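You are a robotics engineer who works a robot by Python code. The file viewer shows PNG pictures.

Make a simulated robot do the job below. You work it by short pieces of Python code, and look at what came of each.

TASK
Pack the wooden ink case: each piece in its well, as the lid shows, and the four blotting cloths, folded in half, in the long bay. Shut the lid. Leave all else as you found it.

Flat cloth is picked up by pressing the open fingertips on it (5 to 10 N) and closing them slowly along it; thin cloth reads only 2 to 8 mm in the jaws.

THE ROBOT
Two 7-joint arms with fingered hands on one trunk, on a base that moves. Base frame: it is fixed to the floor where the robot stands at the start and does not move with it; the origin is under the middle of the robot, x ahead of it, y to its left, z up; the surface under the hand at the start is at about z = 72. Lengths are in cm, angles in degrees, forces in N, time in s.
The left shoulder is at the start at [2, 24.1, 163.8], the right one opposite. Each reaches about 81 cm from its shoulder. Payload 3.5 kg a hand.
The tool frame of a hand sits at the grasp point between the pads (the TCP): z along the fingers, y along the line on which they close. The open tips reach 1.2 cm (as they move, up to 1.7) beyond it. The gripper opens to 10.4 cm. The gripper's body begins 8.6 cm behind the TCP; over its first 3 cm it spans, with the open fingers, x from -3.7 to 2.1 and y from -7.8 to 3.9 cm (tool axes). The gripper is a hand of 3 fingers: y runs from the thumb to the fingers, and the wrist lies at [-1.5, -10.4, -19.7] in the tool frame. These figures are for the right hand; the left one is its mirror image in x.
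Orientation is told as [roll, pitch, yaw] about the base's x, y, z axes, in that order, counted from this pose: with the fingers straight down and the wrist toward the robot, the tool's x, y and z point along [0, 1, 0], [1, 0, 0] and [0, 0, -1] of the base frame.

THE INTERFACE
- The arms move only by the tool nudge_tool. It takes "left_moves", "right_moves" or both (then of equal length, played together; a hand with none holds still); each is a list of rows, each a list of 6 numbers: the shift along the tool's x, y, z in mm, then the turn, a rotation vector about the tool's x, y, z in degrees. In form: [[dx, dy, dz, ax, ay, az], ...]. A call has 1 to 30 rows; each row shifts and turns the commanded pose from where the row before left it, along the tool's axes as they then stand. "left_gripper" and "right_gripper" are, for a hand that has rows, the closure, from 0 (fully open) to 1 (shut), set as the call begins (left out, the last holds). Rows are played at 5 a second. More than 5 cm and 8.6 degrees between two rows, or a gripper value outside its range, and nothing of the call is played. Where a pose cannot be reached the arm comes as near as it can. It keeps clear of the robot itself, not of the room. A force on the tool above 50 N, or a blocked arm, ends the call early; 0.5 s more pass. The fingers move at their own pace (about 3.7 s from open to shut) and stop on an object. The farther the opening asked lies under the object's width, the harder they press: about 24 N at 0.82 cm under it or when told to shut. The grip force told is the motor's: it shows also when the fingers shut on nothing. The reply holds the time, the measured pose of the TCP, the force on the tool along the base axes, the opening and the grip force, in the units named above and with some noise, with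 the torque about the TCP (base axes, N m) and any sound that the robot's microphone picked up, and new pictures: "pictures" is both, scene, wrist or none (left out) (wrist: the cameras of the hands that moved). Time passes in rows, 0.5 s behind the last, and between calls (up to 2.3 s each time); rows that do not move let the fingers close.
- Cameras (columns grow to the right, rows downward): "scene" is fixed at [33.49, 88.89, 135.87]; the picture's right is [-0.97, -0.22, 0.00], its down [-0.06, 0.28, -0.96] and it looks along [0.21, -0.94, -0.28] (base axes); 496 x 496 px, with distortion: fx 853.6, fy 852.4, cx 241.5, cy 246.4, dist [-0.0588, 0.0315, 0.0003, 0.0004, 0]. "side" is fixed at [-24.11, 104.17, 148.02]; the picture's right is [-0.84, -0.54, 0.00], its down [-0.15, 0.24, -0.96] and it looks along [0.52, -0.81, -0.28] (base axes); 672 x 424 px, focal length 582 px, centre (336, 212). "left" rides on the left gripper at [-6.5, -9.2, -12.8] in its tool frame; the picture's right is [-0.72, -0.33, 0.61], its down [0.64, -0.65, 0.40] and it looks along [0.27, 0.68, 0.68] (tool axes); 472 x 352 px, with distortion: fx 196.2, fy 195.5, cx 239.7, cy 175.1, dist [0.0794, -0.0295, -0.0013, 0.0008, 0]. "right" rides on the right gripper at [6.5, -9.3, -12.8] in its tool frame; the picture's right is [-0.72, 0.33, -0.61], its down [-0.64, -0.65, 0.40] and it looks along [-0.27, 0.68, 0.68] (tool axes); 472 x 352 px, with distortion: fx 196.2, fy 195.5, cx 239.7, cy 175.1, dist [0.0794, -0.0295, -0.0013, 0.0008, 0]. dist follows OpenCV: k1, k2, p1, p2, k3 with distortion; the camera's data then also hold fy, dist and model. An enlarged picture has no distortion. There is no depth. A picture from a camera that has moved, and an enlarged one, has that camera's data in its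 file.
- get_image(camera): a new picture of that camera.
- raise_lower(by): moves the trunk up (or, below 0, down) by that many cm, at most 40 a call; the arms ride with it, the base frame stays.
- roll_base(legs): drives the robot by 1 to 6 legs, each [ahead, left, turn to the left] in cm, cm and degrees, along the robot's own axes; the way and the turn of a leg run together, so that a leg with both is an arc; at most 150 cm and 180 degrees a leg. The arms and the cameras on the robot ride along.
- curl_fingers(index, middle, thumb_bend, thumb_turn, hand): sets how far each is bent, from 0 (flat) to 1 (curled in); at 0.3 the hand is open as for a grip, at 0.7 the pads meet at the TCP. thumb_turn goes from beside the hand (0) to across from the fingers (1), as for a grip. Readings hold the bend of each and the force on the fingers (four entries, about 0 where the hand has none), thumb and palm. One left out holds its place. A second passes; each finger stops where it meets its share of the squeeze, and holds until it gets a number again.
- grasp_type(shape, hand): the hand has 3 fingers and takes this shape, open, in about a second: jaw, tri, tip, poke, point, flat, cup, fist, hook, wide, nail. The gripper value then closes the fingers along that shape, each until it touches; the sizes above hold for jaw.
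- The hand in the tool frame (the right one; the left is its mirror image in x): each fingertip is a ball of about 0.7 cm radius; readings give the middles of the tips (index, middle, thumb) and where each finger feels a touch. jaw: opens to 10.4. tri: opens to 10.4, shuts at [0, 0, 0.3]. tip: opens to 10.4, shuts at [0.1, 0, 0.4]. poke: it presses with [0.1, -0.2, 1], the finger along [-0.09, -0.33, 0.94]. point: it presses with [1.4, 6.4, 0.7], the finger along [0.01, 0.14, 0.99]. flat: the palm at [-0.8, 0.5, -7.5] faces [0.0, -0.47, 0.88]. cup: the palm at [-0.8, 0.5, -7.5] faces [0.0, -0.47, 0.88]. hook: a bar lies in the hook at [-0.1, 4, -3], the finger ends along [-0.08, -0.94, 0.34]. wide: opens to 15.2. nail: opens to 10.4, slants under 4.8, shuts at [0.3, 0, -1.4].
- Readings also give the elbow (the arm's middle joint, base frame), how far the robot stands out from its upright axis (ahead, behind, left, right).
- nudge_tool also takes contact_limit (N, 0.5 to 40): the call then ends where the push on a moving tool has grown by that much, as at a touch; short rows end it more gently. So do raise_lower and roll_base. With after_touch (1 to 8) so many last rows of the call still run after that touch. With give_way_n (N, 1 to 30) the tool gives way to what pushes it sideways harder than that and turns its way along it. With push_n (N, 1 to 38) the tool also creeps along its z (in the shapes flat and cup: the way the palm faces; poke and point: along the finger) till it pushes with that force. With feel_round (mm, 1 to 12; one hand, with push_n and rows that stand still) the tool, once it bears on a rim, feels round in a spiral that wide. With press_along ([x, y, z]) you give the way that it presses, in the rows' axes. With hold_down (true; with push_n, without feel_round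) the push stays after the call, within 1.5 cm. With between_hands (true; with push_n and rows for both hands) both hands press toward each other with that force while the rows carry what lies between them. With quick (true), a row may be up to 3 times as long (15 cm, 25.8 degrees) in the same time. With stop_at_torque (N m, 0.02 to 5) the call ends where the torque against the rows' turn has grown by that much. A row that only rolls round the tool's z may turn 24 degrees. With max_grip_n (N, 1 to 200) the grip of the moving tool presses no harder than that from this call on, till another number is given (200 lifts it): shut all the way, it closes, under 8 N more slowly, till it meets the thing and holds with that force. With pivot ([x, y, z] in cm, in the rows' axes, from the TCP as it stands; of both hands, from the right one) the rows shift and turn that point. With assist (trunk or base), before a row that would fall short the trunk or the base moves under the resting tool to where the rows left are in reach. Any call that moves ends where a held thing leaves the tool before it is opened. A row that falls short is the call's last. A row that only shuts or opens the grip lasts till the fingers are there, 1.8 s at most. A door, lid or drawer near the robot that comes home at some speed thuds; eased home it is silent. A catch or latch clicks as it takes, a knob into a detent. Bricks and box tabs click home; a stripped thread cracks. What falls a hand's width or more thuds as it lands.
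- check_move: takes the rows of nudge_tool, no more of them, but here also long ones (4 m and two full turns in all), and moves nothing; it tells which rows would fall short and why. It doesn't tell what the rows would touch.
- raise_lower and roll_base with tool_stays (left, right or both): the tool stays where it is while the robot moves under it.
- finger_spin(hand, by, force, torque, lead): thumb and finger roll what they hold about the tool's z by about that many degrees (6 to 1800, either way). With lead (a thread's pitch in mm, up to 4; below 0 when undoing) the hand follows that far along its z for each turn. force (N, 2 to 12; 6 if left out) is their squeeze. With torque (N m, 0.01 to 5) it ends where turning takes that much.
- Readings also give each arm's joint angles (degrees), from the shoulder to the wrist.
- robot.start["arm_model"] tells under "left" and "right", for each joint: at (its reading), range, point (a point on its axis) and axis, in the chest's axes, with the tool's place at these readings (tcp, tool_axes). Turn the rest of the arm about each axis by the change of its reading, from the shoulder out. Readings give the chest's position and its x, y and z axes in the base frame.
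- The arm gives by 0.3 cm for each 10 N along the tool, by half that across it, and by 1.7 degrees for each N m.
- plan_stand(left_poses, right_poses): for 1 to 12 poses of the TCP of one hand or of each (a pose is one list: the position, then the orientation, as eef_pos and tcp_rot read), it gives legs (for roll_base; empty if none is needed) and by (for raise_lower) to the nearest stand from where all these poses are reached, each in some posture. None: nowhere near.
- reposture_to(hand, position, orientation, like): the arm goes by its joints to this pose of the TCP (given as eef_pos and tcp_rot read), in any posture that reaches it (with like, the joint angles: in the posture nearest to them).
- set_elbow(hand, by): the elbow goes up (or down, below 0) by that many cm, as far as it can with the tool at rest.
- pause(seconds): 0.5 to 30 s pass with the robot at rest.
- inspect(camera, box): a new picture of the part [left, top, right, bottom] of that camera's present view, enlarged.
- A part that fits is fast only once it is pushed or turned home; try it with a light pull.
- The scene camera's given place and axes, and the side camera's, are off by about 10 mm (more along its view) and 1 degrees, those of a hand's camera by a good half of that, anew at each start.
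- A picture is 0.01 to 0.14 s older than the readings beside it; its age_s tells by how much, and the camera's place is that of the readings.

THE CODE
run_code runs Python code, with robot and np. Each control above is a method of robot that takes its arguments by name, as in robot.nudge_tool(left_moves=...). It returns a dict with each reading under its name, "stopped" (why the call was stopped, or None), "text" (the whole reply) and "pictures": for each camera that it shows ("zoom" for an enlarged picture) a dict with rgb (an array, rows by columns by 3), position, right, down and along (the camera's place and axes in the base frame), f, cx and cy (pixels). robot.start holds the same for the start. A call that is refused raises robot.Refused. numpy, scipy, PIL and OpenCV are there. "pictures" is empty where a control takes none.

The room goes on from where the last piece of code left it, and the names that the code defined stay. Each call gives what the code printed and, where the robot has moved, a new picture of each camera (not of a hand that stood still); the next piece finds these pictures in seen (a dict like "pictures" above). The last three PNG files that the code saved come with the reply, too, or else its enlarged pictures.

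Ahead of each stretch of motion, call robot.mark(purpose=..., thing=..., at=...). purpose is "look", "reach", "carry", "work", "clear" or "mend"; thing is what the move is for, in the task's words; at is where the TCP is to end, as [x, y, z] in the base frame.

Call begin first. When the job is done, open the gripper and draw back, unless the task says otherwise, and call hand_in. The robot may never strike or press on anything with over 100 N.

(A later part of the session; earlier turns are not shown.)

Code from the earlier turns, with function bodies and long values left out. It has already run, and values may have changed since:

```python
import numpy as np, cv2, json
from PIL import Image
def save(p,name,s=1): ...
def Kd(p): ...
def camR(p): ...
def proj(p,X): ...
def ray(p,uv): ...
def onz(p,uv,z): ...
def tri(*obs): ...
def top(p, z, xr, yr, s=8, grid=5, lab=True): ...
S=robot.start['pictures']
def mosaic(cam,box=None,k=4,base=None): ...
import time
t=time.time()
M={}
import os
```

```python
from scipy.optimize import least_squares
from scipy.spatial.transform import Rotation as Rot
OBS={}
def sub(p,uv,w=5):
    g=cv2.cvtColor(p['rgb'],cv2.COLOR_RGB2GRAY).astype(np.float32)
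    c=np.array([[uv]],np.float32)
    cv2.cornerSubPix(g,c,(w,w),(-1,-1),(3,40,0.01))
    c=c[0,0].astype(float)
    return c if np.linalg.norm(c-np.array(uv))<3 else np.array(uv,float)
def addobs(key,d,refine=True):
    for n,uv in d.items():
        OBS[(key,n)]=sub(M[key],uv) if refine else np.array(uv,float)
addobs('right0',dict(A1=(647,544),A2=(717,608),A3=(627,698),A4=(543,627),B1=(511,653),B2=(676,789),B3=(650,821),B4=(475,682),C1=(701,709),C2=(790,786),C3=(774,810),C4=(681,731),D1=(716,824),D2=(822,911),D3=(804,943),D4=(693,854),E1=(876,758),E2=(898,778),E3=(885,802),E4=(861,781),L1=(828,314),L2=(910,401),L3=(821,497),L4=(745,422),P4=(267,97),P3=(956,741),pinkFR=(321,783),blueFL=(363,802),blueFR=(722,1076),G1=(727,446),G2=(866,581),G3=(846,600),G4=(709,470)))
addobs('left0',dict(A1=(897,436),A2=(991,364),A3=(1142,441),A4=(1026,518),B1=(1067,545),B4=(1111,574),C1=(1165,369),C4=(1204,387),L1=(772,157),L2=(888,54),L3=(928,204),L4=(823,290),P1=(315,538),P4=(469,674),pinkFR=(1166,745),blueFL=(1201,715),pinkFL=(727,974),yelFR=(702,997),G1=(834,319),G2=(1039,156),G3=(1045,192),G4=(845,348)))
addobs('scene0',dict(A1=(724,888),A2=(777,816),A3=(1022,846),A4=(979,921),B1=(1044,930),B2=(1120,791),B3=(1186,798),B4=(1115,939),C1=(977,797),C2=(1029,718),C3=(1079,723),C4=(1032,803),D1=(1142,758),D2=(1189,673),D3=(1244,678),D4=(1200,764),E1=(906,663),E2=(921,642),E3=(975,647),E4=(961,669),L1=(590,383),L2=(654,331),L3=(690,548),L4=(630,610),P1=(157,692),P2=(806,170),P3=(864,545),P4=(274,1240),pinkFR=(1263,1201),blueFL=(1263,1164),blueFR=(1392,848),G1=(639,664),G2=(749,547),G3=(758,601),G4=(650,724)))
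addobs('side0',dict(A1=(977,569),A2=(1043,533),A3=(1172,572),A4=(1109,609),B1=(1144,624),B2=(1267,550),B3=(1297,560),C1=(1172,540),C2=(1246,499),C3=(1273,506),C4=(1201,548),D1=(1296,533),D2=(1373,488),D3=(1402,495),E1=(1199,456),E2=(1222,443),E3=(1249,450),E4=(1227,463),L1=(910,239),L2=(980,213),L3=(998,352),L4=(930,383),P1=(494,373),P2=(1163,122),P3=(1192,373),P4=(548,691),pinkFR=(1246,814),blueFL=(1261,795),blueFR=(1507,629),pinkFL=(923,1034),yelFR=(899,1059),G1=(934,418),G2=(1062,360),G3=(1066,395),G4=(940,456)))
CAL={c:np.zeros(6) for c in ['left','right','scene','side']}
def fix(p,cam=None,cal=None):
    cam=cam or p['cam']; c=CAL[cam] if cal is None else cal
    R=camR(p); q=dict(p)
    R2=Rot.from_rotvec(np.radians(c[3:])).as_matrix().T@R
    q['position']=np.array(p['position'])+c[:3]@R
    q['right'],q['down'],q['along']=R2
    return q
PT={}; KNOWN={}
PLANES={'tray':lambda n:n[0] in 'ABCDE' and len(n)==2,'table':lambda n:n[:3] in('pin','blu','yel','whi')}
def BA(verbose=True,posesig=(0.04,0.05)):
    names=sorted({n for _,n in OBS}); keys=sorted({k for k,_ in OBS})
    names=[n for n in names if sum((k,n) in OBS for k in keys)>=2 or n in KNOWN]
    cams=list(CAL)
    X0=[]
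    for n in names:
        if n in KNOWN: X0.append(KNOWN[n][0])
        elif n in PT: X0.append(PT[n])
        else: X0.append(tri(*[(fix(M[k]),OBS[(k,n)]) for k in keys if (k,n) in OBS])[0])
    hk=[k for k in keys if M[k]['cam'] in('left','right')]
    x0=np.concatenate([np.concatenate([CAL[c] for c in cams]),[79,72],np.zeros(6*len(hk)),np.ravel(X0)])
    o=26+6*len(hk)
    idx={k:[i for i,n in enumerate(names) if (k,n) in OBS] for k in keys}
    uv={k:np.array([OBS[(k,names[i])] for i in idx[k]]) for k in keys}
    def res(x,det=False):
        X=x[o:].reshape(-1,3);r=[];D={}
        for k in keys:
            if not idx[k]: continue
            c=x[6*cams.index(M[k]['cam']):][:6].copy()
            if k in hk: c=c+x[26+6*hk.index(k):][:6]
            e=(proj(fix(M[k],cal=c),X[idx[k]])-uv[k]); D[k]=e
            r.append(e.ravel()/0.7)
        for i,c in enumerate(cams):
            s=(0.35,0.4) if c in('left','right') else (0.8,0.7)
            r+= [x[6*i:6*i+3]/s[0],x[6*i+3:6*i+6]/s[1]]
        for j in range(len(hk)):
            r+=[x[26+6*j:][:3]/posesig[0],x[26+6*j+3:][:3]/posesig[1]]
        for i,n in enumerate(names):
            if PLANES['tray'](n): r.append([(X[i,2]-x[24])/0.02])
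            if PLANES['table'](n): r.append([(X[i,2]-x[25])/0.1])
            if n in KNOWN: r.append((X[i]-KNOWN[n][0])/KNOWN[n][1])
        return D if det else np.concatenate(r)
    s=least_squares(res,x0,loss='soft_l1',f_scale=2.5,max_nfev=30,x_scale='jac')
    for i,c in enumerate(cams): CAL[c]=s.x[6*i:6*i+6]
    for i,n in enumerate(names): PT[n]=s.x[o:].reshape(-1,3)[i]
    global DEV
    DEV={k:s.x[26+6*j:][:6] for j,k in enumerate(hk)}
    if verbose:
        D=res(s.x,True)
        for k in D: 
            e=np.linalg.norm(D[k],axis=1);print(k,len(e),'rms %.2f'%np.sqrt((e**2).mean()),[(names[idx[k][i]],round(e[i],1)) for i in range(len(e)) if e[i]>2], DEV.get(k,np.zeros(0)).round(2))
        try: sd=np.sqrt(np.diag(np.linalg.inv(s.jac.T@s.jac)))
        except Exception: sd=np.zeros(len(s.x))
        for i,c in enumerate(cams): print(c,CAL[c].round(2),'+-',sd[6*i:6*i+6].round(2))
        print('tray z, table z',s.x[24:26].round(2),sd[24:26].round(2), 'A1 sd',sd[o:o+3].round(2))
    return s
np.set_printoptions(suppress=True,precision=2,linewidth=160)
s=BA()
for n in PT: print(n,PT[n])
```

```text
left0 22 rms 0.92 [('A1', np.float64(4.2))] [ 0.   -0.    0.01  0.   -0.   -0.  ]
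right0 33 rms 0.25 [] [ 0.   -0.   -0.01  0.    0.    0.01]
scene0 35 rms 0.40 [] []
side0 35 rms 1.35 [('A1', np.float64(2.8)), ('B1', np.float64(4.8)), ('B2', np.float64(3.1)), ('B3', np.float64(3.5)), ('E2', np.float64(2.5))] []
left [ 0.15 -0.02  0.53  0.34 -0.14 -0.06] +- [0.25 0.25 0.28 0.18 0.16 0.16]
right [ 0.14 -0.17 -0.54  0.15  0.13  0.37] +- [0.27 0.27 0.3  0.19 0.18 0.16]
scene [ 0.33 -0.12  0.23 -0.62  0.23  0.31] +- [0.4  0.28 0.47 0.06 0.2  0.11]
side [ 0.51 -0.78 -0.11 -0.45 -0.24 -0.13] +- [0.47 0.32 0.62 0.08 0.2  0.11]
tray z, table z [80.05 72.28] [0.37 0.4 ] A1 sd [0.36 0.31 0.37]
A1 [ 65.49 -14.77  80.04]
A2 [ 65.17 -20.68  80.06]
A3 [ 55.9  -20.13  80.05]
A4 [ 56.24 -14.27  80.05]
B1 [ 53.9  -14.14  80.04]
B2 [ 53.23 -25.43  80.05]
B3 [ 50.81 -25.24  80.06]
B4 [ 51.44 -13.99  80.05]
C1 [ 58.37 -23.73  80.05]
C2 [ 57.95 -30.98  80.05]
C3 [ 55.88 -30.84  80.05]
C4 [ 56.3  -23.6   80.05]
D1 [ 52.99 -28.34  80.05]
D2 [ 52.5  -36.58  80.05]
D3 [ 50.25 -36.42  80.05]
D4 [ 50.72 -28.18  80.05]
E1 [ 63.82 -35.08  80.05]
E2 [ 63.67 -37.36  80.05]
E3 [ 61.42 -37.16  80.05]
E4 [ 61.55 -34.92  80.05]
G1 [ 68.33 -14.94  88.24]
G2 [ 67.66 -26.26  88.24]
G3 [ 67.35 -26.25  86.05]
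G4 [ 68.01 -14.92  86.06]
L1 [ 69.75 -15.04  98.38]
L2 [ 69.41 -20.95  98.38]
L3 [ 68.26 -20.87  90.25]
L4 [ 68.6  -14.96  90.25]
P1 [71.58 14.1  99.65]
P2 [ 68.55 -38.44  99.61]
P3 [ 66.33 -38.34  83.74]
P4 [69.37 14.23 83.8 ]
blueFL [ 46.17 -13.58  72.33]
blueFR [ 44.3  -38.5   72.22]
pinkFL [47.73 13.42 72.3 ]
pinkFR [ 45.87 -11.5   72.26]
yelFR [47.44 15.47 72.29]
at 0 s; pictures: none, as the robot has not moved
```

```python
for k in [('left0','A1'),('side0','A1'),('side0','B1'),('side0','B2'),('side0','B3'),('side0','E2')]: OBS.pop(k)
s=BA(False)
def T(**kw):
    X,r=tri(*[(fix(M[k]),v) for k,v in kw.items()]); return X.round(2),r
print('rim near-left outer',T(left0=(593,936),side0=(827,857)))
print('rim far-left outer',T(left0=(468,702),side0=(532,737),right0=(224,104)))
print('rim near-right outer',T(right0=(835,1014),side0=(1473,463),scene0=(1334,617)))
print('rim far-right inner',T(right0=(938,769),side0=(1215,401),scene0=(898,577)))
print('bottom near-left',T(left0=(657,967),side0=(833,1052)))
print('bay floor far-right',T(left0=(877,506),side0=(948,686),scene0=(686,1084)))
print('bay floor far-left',T(left0=(538,745),right0=(233,249)))
print('divider top far-left',T(left0=(861,440),side0=(947,568),scene0=(682,899),right0=(640,519)))
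print('lid top left front',T(left0=(281,541),side0=(464,352),scene0=(113,665)))
print('lid top right front',T(side0=(1173,95),scene0=(811,128)))
print('tab TL',T(left0=(627,175),side0=(822,188),scene0=(489,314),right0=(793,148)))
print('tab TR',T(left0=(738,72),side0=(898,165),scene0=(564,263),right0=(883,246)))
print('hinge L',T(left0=(577,612),side0=(680,658),scene0=(417,1133),right0=(391,244)))
print('hinge R',T(left0=(1129,195),side0=(1115,438),scene0=(808,658),right0=(853,672)))
print('wall-table',onz(fix(M['scene0']),(1500,842),72.2),onz(fix(M['scene0']),(1990,900),72.2),onz(fix(M['side0']),(1900,733),72.2))
print('back wall',onz(fix(M['side0']),(360,968),72.2),onz(fix(M['side0']),(530,872),72.2))
print('table front',onz(fix(M['side0']),(1900,770),72.2),onz(fix(M['side0']),(1720,970),72.2),onz(fix(M['side0']),(1470,1215),72.2))
ZT=PT['A1'][2]
a=top(fix(M['right0']),ZT,(46,70),(-42,-10),30,grid=2); save(a,'a.png')
a=top(fix(M['scene0']),ZT,(46,70),(-42,-10),30,grid=2); save(a,'b.png')
```

```text
rim near-left outer (array([50.3 , 16.68, 81.93]), array([0.12, 0.12]))
rim far-left outer (array([68.79, 15.81, 81.85]), array([0.1 , 0.18, 0.21]))
rim near-right outer (array([ 47.13, -39.19,  81.69]), array([0.13, 0.03, 0.13]))
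rim far-right inner (array([ 65.06, -39.  ,  81.83]), array([0.03, 0.08, 0.1 ]))
bottom near-left (array([50.17, 16.76, 72.05]), array([0., 0.]))
bay floor far-right (array([ 66.59, -13.4 ,  72.73]), array([0.02, 0.02, 0.03]))
bay floor far-left (array([68.25, 14.94, 72.75]), array([0.01, 0.01]))
divider top far-left (array([ 66.6 , -13.58,  79.9 ]), array([0.04, 0.01, 0.01, 0.03]))
lid top left front (array([ 71.97,  15.57, 100.75]), array([0.07, 0.06, 0.04]))
lid top right front (array([ 68.76, -39.92, 100.72]), array([0.01, 0.01]))
tab TL (array([ 71.11,  -9.4 , 102.31]), array([0.04, 0.05, 0.01, 0.03]))
tab TR (array([ 70.63, -15.23, 102.32]), array([0.01, 0.09, 0.03, 0.11]))
hinge L (array([68.61,  5.92, 82.03]), array([0.06, 0.05, 0.04, 0.04]))
hinge R (array([ 66.58, -30.2 ,  81.96]), array([0.06, 0.02, 0.06, 0.06]))
wall-table [ 39.97 -39.55  72.2 ] [ 20.71 -38.57  72.2 ] [ 20.09 -38.33  72.2 ]
back wall [73.04 23.82 72.2 ] [72.56 13.21 72.2 ]
table front [ 18.66 -34.32  72.2 ] [ 19.17 -11.05  72.2 ] [20.67 11.57 72.2 ]
at 0 s; pictures: a.png, b.png
```

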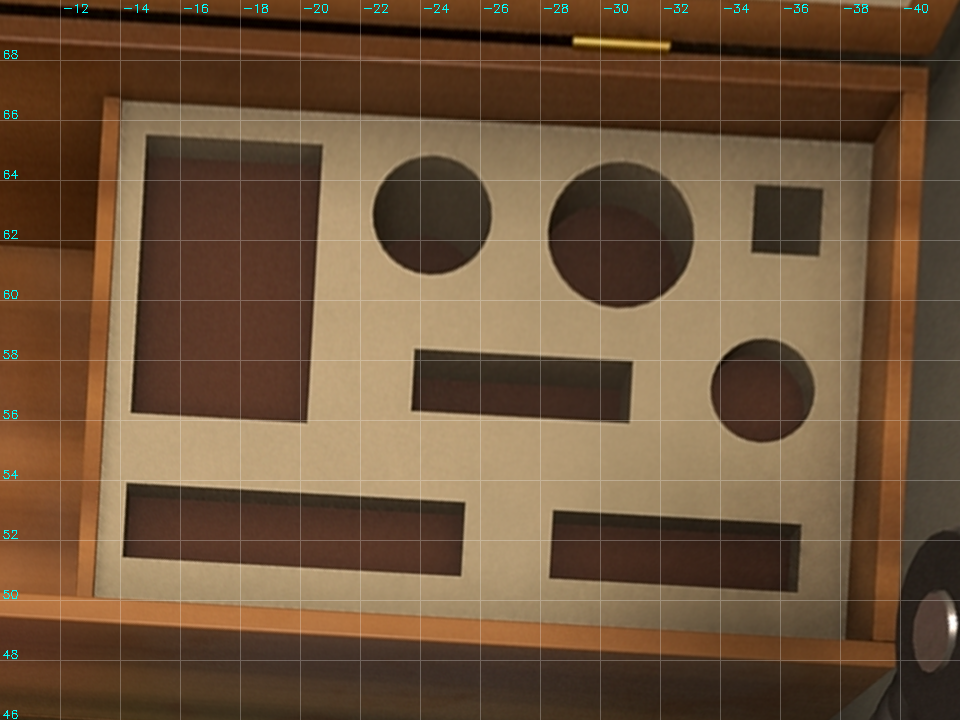

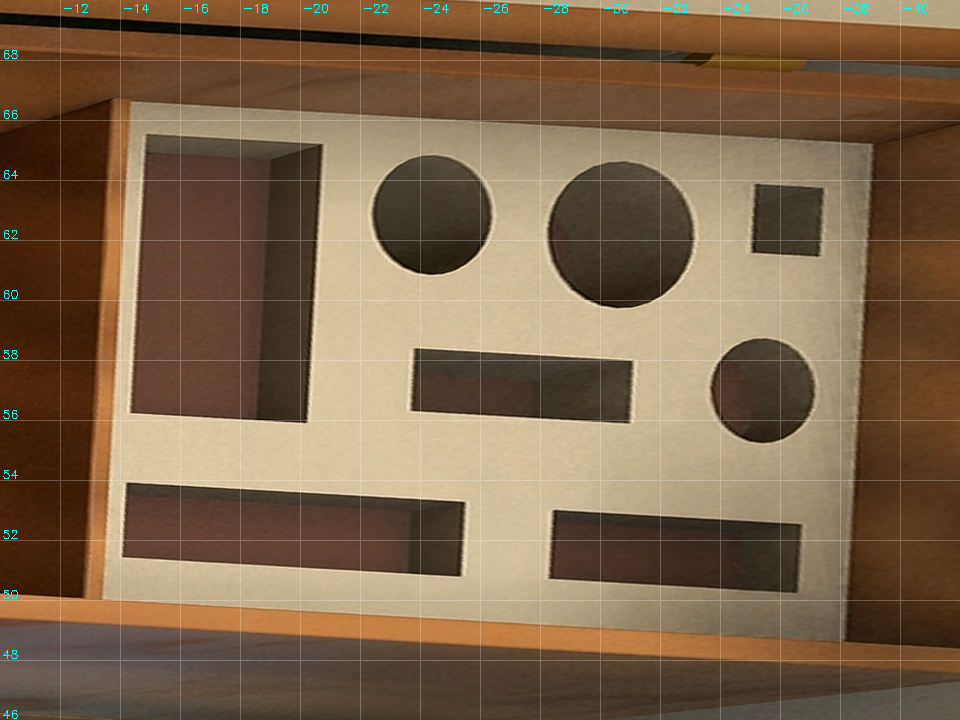

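```python
def ps(l=None,r=None):
    kw={}
    if l: kw['left_poses']=l
    if r: kw['right_poses']=r
    try:
        o=robot.plan_stand(**kw); return o['text']
    except robot.Refused as e: return 'REF '+str(e)
print(ps(l=[[57,26,73.5,0,0,-35]]))
print(ps(l=[[60,62,73.5,0,0,0]]))
print(ps(l=[[52.3,-19.7,81,0,0,-3]]))
print(ps(l=[[62.8,-24.4,82,0,0,-90]]))
print(ps(r=[[62.8,-24.4,82,0,0,0]]))
print(ps(r=[[62.8,-24.4,82,0,0,90]]))
print(ps(r=[[62.8,-24.4,82,0,0,-90]]))
print(ps(l=[[57,26,73.5,0,0,-35],[52.3,-19.7,81,0,0,-3]]))
print(ps(l=[[24,26,72.5,0,0,0],[44,26,72.5,0,0,0]]))
```

```text
legs: []
by: -50.0
legs: [[7.5, 15.0, 0.0]]
by: -50.0
legs: [[0.0, -7.5, 0.0]]
by: -60.0
legs: [[0.0, -7.5, 0.0], [0.0, 0.0, -30.0]]
by: -60.0
legs: []
by: -50.0
legs: [[0.0, -7.5, 0.0], [0.0, 0.0, 15.0]]
by: -60.0
legs: []
by: -70.0
legs: [[0.0, -7.5, 0.0]]
by: -60.0
legs: []
by: -40.0
at 0 s; pictures: scene, side
```

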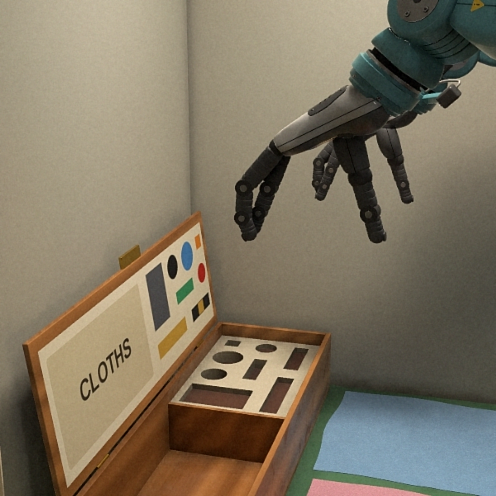

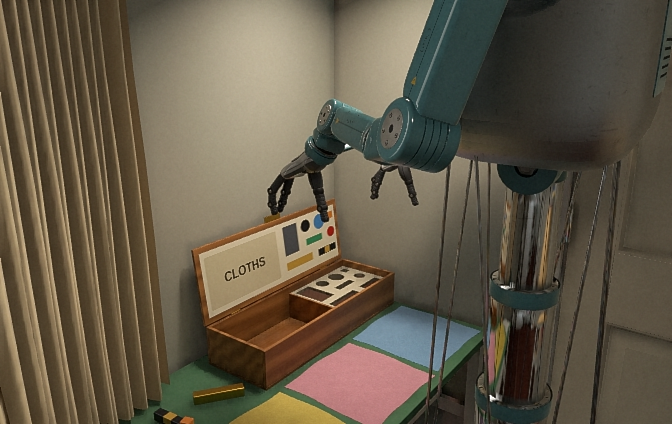

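```python
m=mosaic('side',None,k=2.5)
p=fix(m); im=m['rgb'].copy()
def line(im,p,a,b,c=(0,255,0),n=12,t=1):
    P=proj(p,np.linspace(a,b,n))
    for i in range(n-1):
        if P[i].min()>-900 and P[i+1].min()>-900: cv2.line(im,tuple(np.round(P[i]).astype(int).tolist()),tuple(np.round(P[i+1]).astype(int).tolist()),c,t,cv2.LINE_AA)
line(im,p,[0,0,40],[0,0,164])
for z in (130,120,80):
    for r_ in (10,15,20):
        th=np.linspace(0,2*np.pi,37)
        for a,b in zip(th[:-1],th[1:]): line(im,p,[r_*np.cos(a),r_*np.sin(a),z],[r_*np.cos(b),r_*np.sin(b),z],(255,0,0),2)
    line(im,p,[0,0,z],[20,0,z],(255,255,0))
save(im,'a.png')
```

```text
at 0 s; pictures: a.png
```

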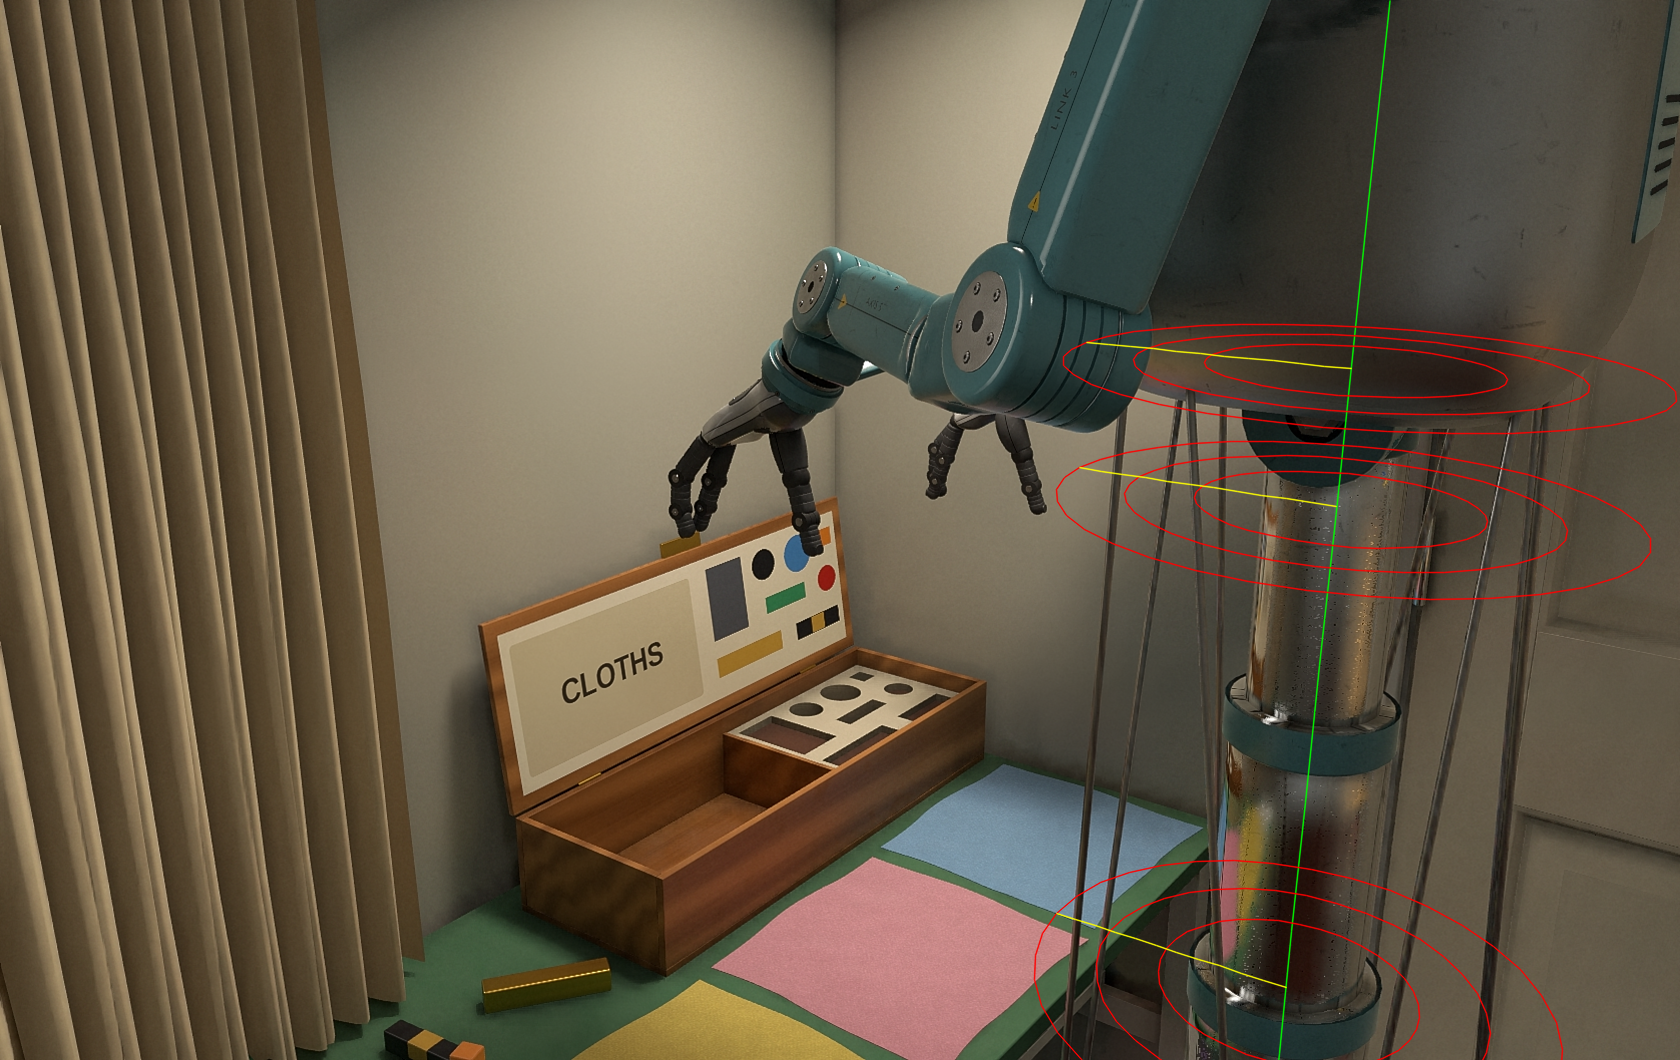

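```python
for z in (120,100,82,73,60):
    lo,hi=50,100
    for _ in range(7):
        x=(lo+hi)/2
        o=robot.plan_stand(right_poses=[[x,-22.6,z,0,0,0]])
        if o.get('legs')==[]: lo=x; by=o['by']
        else: hi=x
    print(z,lo,by)
print(robot.check_move(right_moves=[[0,200,250,0,0,0]])['text'])
```

```text
120 60.15625 -30.0
100 66.40625 -60.0
82 73.828125 -70.0
73 75.78125 -70.0
60 81.25 -70.0
right hand would fall short: row 1 (row 1: the arm is stretched; short by 20.2 cm and 0.0 degrees; the last pose is in reach with the trunk moved by -35.0 cm; with assist the robot looks for a place from which the rows are in reach)
right fingertips at the last pose, as now bent (base frame): [[67.1, -26.1, 82.7], [67.2, -27.8, 82.6], [55.4, -26.7, 82.8]]
at 0 s; pictures: scene, side
```

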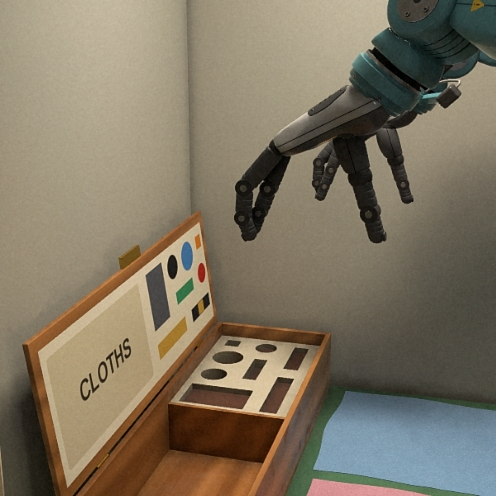

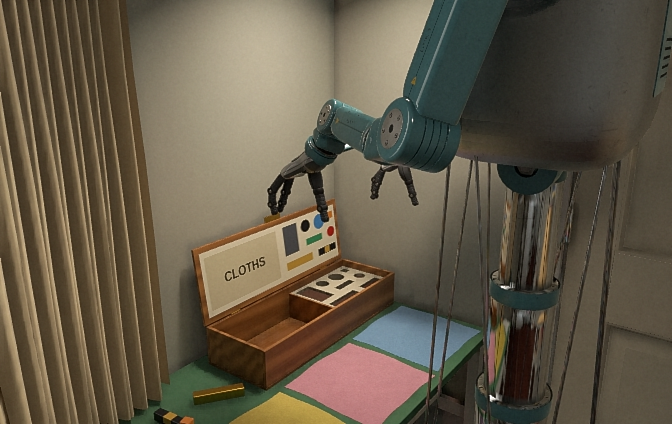

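```python
import re
R0=np.array([[0,1,0],[1,0,0],[0,0,-1.]]).T   # columns: tool axes at zero orientation
def rpy2R(r): return Rot.from_euler('xyz',r,degrees=True).as_matrix()@R0
def R2rpy(R): return Rot.from_matrix(R@R0.T).as_euler('xyz',degrees=True)
ST=robot.start
def rowto(p0,Ra,p1,Rb):
    return list(Ra.T@(np.array(p1)-p0)*10)+list(np.degrees(Rot.from_matrix(Ra.T@Rb).as_rotvec()))
p0=np.array(ST['right_eef_pos']);Ra=rpy2R(ST['right_tcp_rot'])
for z in (72,90):
    out=[]
    for x in np.arange(52,92,1.5):
        t=robot.check_move(right_moves=[rowto(p0,Ra,[x,-22.6,z],R0)])['text']
        m_=re.search(r'trunk moved by (-?[\d.]+)',t)
        out.append((float(x),m_.group(1) if m_ and 'base' not in t.split('with assist')[0] else 'B'))
    print(z,out)
print(t)
```

```text
72 [(52.0, '-35.0'), (53.5, '-35.0'), (55.0, '-40.0'), (56.5, '-40.0'), (58.0, '-40.0'), (59.5, '-40.0'), (61.0, '-45.0'), (62.5, '-45.0'), (64.0, '-45.0'), (65.5, '-50.0'), (67.0, '-50.0'), (68.5, '-50.0'), (70.0, '-55.0'), (71.5, '-55.0'), (73.0, '-60.0'), (74.5, '-60.0'), (76.0, '-60.0'), (77.5, '-65.0'), (79.0, '-65.0'), (80.5, '-70.0'), (82.0, '-65.0'), (83.5, '-70.0'), (85.0, '-70.0'), (86.5, 'B'), (88.0, 'B'), (89.5, 'B'), (91.0, 'B')]
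90 [(52.0, '-20.0'), (53.5, '-20.0'), (55.0, '-20.0'), (56.5, '-25.0'), (58.0, '-25.0'), (59.5, '-30.0'), (61.0, '-30.0'), (62.5, '-30.0'), (64.0, '-35.0'), (65.5, '-35.0'), (67.0, '-40.0'), (68.5, '-40.0'), (70.0, '-45.0'), (71.5, '-50.0'), (73.0, '-50.0'), (74.5, '-55.0'), (76.0, '-60.0'), (77.5, '-50.0'), (79.0, '-55.0'), (80.5, '-60.0'), (82.0, '-65.0'), (83.5, '-70.0'), (85.0, 'B'), (86.5, 'B'), (88.0, 'B'), (89.5, 'B'), (91.0, 'B')]
right hand would fall short: row 1 (row 1: the arm is stretched; short by 39.5 cm and 0.0 degrees; no clear posture reaches the last pose from here; it does with the base 30.0 cm ahead and 0.0 to the left and the trunk moved by -30.0; with assist the robot looks for a place from which the rows are in reach)
right fingertips at the last pose, as now bent (base frame): [[96.8, -22.0, 89.7], [96.9, -23.7, 89.6], [85.1, -22.6, 89.8]]
at 0 s; pictures: scene, side
```

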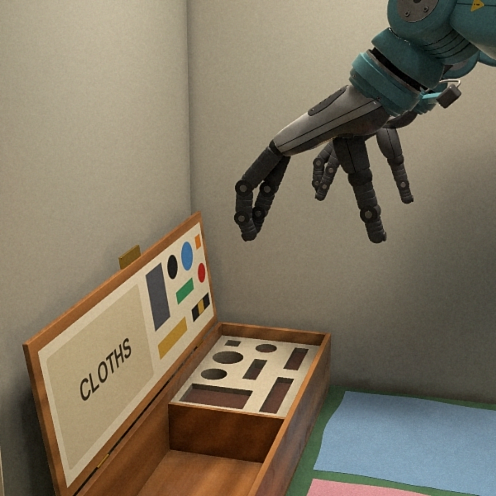

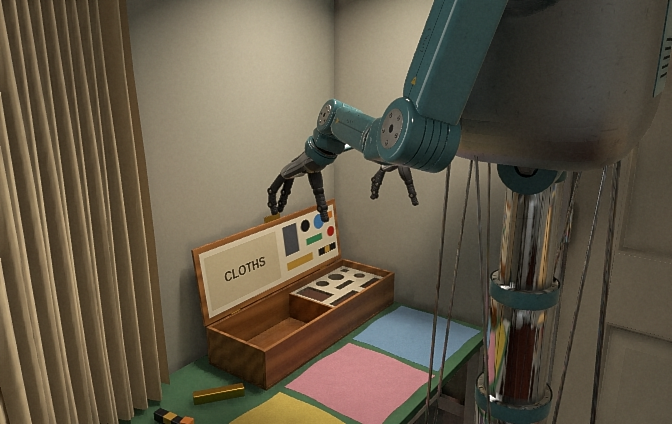

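```python
sd=fix(M['side0']);lf=fix(M['left0'])
print(T(side0=(464,1060),left0=(437,911)),T(side0=(713,1015),left0=(575,927)),T(side0=(720,1038),left0=(571,959)),T(side0=(470,1086),left0=(433,939)))
for uv in [(472,1126),(723,1080)]: print(onz(sd,uv,72.1))
for uv in [(464,1060),(713,1015),(720,1038),(470,1086)]: print(onz(sd,uv,74.3))
M['left0b']=mosaic('left',[170,235,300,330],k=6)
save(top(fix(M['left0b']),74.5,(45,75),(15,75),22,grid=2),'a.png')
save(M['left0b'],'b.png')
save(top(sd,74.2,(48,72),(14,48),25,grid=2),'c.png')
```

```text
(array([61.36, 28.27, 74.04]), array([0.01, 0.01])) (array([54.58, 19.62, 73.92]), array([0.07, 0.07])) (array([52.97, 20.95, 74.05]), array([0.09, 0.09])) (array([59.71, 29.52, 74.07]), array([0.02, 0.02]))
[59.69 29.59 72.1 ]
[52.84 21.13 72.1 ]
[61.04 28.54 74.3 ]
[54.27 20.05 74.3 ]
[52.82 21.22 74.3 ]
[59.42 29.76 74.3 ]
at 0 s; pictures: a.png, b.png, c.png
```

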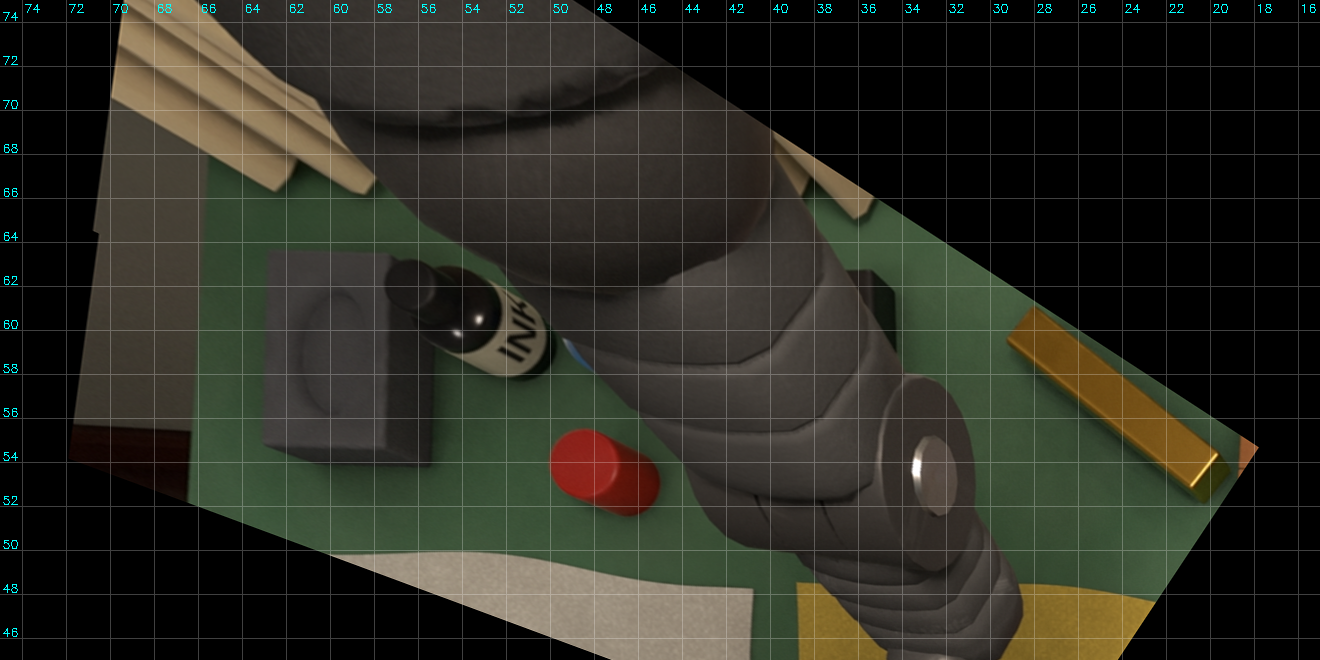

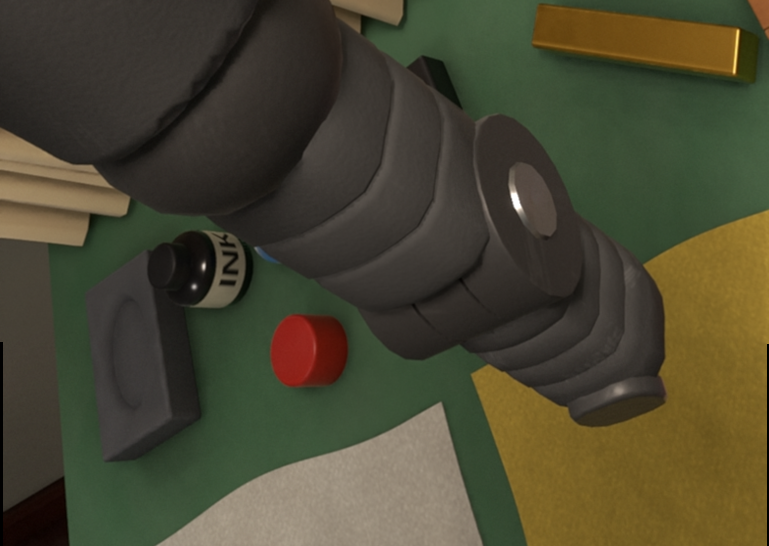

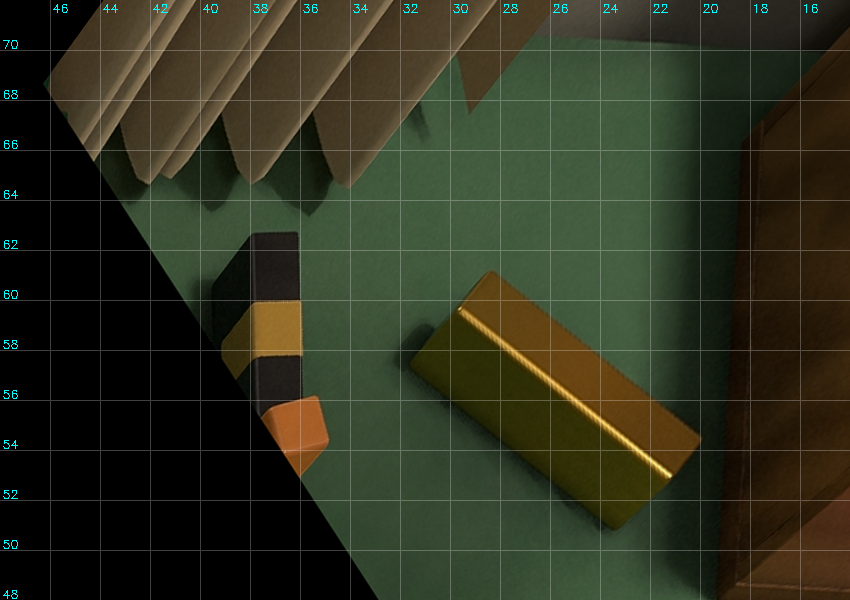

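```python
AM=robot.start['arm_model']
def FK(h,q):
    m=AM[h];R=np.eye(3);t=np.zeros(3);pts=[]
    for i in range(7):
        a=np.array(m['axis'][i]);a=a/np.linalg.norm(a);c=np.array(m['point'][i])
        pts.append(R@c+t)
        Ri=Rot.from_rotvec(a*np.radians(q[i]-m['at'][i])).as_matrix()
        t=R@(c-Ri@c)+t;R=R@Ri
    return R@np.array(m['tcp'])+t,R@np.array(m['tool_axes']).T,np.array(pts)
def chest(bx,by,h,dz):
    th=np.radians(max(0,-dz-22)*0.37)
    Rz=Rot.from_euler('z',h,degrees=True).as_matrix();Ry=Rot.from_euler('y',th).as_matrix()
    return np.array([bx,by,163.85+dz])+Rz@np.array([37*np.sin(th),0,0]),Rz@Ry
def IK(h,C,p,R,q0=None,w=0.02):
    m=AM[h];rg=np.array(m['range']);pc=C[1].T@(np.array(p)-C[0]);Rc=C[1].T@R
    q0=np.array(q0 if q0 is not None else [40,25,0,60,0,-50,0],float)
    def f(q):
        a,b,_=FK(h,q)
        return np.concatenate([(a-pc)*3,np.degrees(Rot.from_matrix(b@Rc.T).as_rotvec()),w*(q-q0)])
    s=least_squares(f,np.clip(q0,rg[:,0]+4,rg[:,1]-4),bounds=(rg[:,0]+3,rg[:,1]-3))
    e=np.linalg.norm(s.fun[:6]);P=FK(h,s.x)[2]@C[1].T+C[0]
    return s.x,e,P
poses={'gold':([57.1,24.6,74],[0,0,-38]),'goldW':([52.3,-19.7,82],[0,0,-3]),'stick':([58.9,37,74],[0,0,91]),'stickW':([51.6,-32.4,82],[0,0,-3]),
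'sealW':([62.6,-36.2,84],[0,-15,-3]),'bottle':([59.7,51.8,76],[0,0,40]),'bottleW':([62.8,-24.4,84],[0,0,-60]),'blueW':([62.2,-30.7,83],[0,0,-50]),'stone':([59.1,60.2,74],[0,0,90]),'stoneW':([60.7,-17.5,82],[0,0,87])}
for st in [(1,22,45,-50),(2,22,55,-52),(1,12,35,-50),(1,32,45,-50)]:
    C=chest(*st);print(st,'shoulder',C[0]+C[1]@[2,-24.05,0])
    for n,(p,r) in poses.items():
        q,e,P=IK('right',C,p,rpy2R(r));print('  ',n,q.round(0),round(e,1),'elbow',P[3].round(0),'d %.1f'%np.linalg.norm(P[5]-P[1]))
```

```text
(1, 22, 45, -50) shoulder [ 24.1   11.09 113.49]
   gold [ 16. -13.  17. 115. -47. -94.  52.] 0.0 elbow [24. 19. 84.] d 36.2
   goldW [-20.  15.  95. 110.  51. -88. -23.] 0.1 elbow [21. -7. 89.] d 38.2
   stick [ 25.  30.  -2.  92.  55. -78. -42.] 0.0 elbow [41.  7. 89.] d 44.3
   stickW [-28.  28. 106.  77.  57. -84. -42.] 0.1 elbow [ 24. -12.  94.] d 49.0
   sealW [-22.  45. 110.  51.  59. -70. -57.] 0.1 elbow [ 33. -13.  98.] d 54.9
   bottle [ 38.   2.  -8.  84.  -2. -75.  13.] 0.0 elbow [36. 22. 88.] d 47.0
   bottleW [ 19.  31.  86.  96. -16. -90.  11.] 0.0 elbow [40.  1. 89.] d 43.2
   blueW [  6.  37.  95.  83.   0. -83.   2.] 0.0 elbow [37. -5. 91.] d 47.3
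   stone [ 62.  -1.  -3.  38.  29. -63. -49.] 0.1 elbow [42. 29. 97.] d 56.7
   stoneW [ -18.   56.   78.   47.   74. -112. -109.] 0.1 elbow [ 39. -12. 101.] d 55.4
(2, 22, 55, -52) shoulder [ 26.91  15.65 111.46]
   gold [ 14. -16.  31. 127. -46. -95.  44.] 0.0 elbow [23. 23. 82.] d 31.0
   goldW [-33.   8. 106. 104.  62. -83. -25.] 0.1 elbow [21. -6. 91.] d 40.4
   stick [  8.  35.  16. 106.  60. -79. -38.] 0.0 elbow [42.  6. 87.] d 39.6
   stickW [-43.  22. 113.  66.  70. -79. -47.] 0.1 elbow [ 25. -11.  97.] d 51.9
   sealW [-46.  42. 120.  32.  79. -66. -65.] 0.3 elbow [ 34. -12. 101.] d 57.3
   bottle [ 30.  10.   0. 101.   0. -84.  14.] 0.0 elbow [38. 23. 84.] d 41.4
   bottleW [ 10.  36. 107.  94. -13. -91.   4.] 0.0 elbow [42.  3. 89.] d 43.9
   blueW [-16.  36. 111.  78.  12. -82.   4.] 0.1 elbow [37. -5. 92.] d 48.7
   stone [ 47.  15.  -6.  69.  37. -73. -35.] 0.0 elbow [44. 27. 90.] d 51.1
   stoneW [ -42.   52.   95.   39.   82. -112. -115.] 0.2 elbow [ 40. -10. 102.] d 56.6
(1, 12, 35, -50) shoulder [ 21.86  -2.76 113.49]
   gold [ 31. -14.  -6.  87. -49. -99.  71.] 0.0 elbow [28. 11. 87.] d 46.2
   goldW [ -9.  11.  68. 131.  35. -93.  -7.] 0.1 elbow [ 20. -15.  86.] d 29.3
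   stick [ 49.   5. -12.  63.  39. -75. -48.] 0.0 elbow [40.  8. 92.] d 52.4
   stickW [-11.  20.  85. 110.  46. -92. -24.] 0.1 elbow [ 21. -19.  88.] d 38.0
   sealW [ -1.  30.  83.  92.  47. -75. -33.] 0.1 elbow [ 28. -20.  89.] d 44.6
   bottle [ 74. -19. -11.  14. -13. -44.  24.] 1.0 elbow [ 38.  21. 104.] d 58.3
   bottleW [ 28.  17.  56. 110. -27. -99.  23.] 0.0 elbow [36. -6. 87.] d 38.2
   blueW [ 21.  23.  66. 104. -11. -93.  13.] 0.0 elbow [ 35. -11.  87.] d 40.1
   stone [ 74. -19.   2.  11.  19. -35. -52.] 22.7 elbow [ 38.  21. 103.] d 58.3
   stoneW [   7.   45.   51.   78.   72. -112.  -83.] 0.1 elbow [ 36. -21.  94.] d 48.6
(1, 32, 45, -50) shoulder [ 24.1   21.09 113.49]
   gold [ 11. -13.  33. 124. -37. -88.  38.] 0.0 elbow [22. 27. 84.] d 32.2
   goldW [-25.  26. 104.  84.  55. -85. -38.] 0.1 elbow [24. -1. 93.] d 46.8
   stick [ 10.  34.  14. 100.  63. -81. -50.] 0.1 elbow [38. 11. 89.] d 41.9
   stickW [-47.  50. 111.  23.  74. -71. -68.] 0.5 elbow [ 31.  -7. 105.] d 58.0
   sealW [-43.  59. 113.  12.  83. -54. -78.] 11.5 elbow [ 35.  -6. 107.] d 58.3
   bottle [ 25.  12.  -3. 103.   7. -80.  10.] 0.0 elbow [36. 24. 86.] d 40.7
   bottleW [  8.  44.  96.  73.  -8. -80.   9.] 0.0 elbow [40.  4. 94.] d 50.1
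   blueW [-15.  52. 102.  50.  15. -67.   1.] 0.1 elbow [37. -2. 99.] d 55.0
   stone [ 43.  14.  -9.  72.  41. -74. -41.] 0.0 elbow [42. 29. 90.] d 50.4
   stoneW [ -24.   71.   93.   12.   57. -104. -134.] 9.1 elbow [ 42.  -3. 108.] d 58.3
at 0 s; pictures: none, as the robot has not moved
```

```python
def upd(o,show=True,hands=('right',)):
    global ST
    ST=o
    if show:
        print('t',o['time'],'stopped',o['stopped'])
        for h in hands:
            print(h,o[h+'_eef_pos'],o[h+'_tcp_rot'],'F',o[h+'_ft_force'],'T',o[h+'_ft_torque'],'w',o[h+'_gripper_width'],'g',o[h+'_grip_force'],'elbow',o[h+'_elbow'],'q',o[h+'_joint angles'])
    return o
def leg_to(x,y,hd):
    bx,by,h0=ST['robot x, y, heading']; th=np.radians(hd-h0)
    d=Rot.from_euler('z',-(h0+(hd-h0)/2),degrees=True).apply([x-bx,y-by,0])[:2]/(np.sinc(th/2/np.pi))
    return [float(d[0]),float(d[1]),float(hd-h0)]
robot.mark(purpose='reach',thing='gold paperweight bar',at=[49,32,108])
L=leg_to(-0.5,21,42);print(L)
o=robot.roll_base(legs=[L]);upd(o,False);print(o['text'])
```

```text
[6.97078556240834, 20.170975871772796, 42.3]
time: 2.8
left_eef_pos: [23.37, 58.28, 113.59]
left_tcp_rot: [-0.1, 0.0, 42.4]
left_ft_force: [0.0, -0.2, 0.2]
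left_ft_torque: [0.0, 0.0, 0.01]
left_gripper_width: 10.37
left_grip_force: 0.0
left_shape: jaw
left_bend: [0.3, 0.3, 0.3, 0.97]
left_finger forces: [0.1, 0.1, 0.0, 0.0, 0.0, 0.1]
left_fingertips: [[-0.65, 5.77, 0.31], [1.07, 5.94, 0.38], [0.03, -5.95, 0.23]]
left_joint angles: [10.6, 12.9, -37.2, 91.6, -7.0, -63.1, 41.9]
left_elbow: [-13.1, 48.7, 135.0]
right_eef_pos: [47.84, 28.72, 107.98]
right_tcp_rot: [0.0, 0.0, 42.4]
right_ft_force: [0.2, -0.1, -0.3]
right_ft_torque: [0.01, 0.03, 0.02]
right_gripper_width: 10.37
right_grip_force: 0.0
right_shape: jaw
right_bend: [0.3, 0.3, 0.3, 0.97]
right_finger forces: [0.0, 0.1, 0.1, 0.0, 0.0, 0.1]
right_fingertips: [[0.64, 5.79, 0.26], [-1.09, 5.95, 0.46], [-0.07, -5.93, 0.23]]
right_joint angles: [-2.0, 14.5, -8.8, 85.8, 7.8, -45.2, 10.5]
right_elbow: [23.2, 0.2, 134.4]
trunk travel left (down, up): [-73.3, 2.2]
robot x, y, heading: [-1.13, 20.41, 42.3]
stands out: [51.0, 24.0, 36.0, 37.0]
chest position: [-0.68, 20.74, 163.85]
chest axes: [[0.7394, 0.6733, -0.0002], [-0.6733, 0.7394, -0.0006], [-0.0003, 0.0006, 1.0]]
at 3 s; pictures: scene, right, left, side
```

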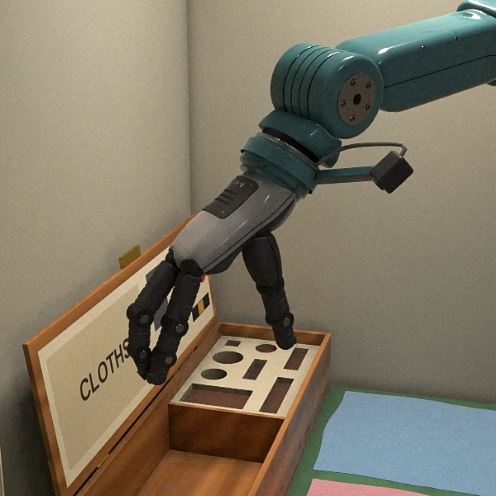

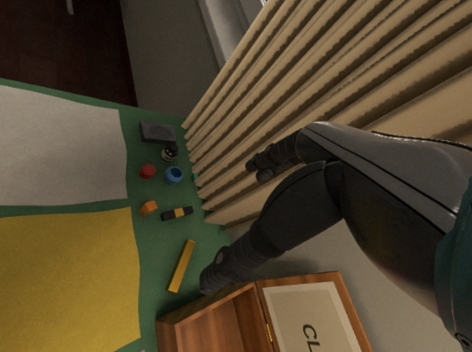

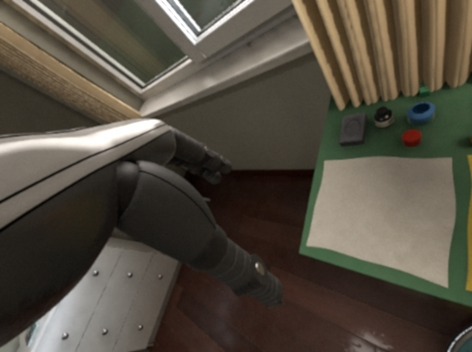

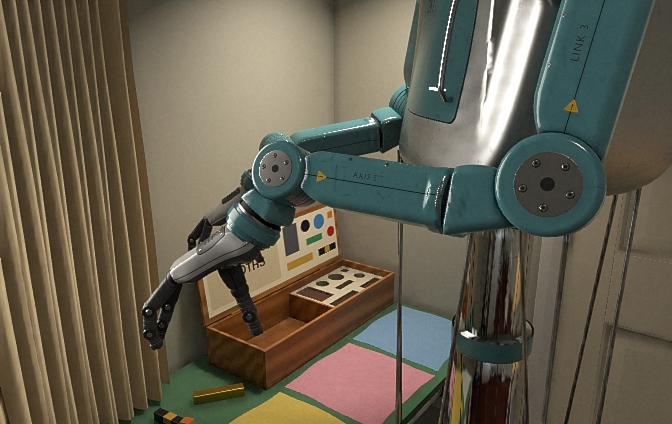

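```python
M['right1']=mosaic('right',[0,70,370,352],k=5)
M['left1']=mosaic('left',[300,50,472,310],k=6)
for k in ('right1','left1'): print(k,M[k]['rgb'].shape); Image.fromarray(M[k]['rgb']).save(k+'.jpg',quality=92)
save(np.zeros((8,8,3)),'z.png')
```

```text
right1 (1380, 1799, 3)
left1 (1515, 976, 3)
at 3 s; pictures: z.png
```

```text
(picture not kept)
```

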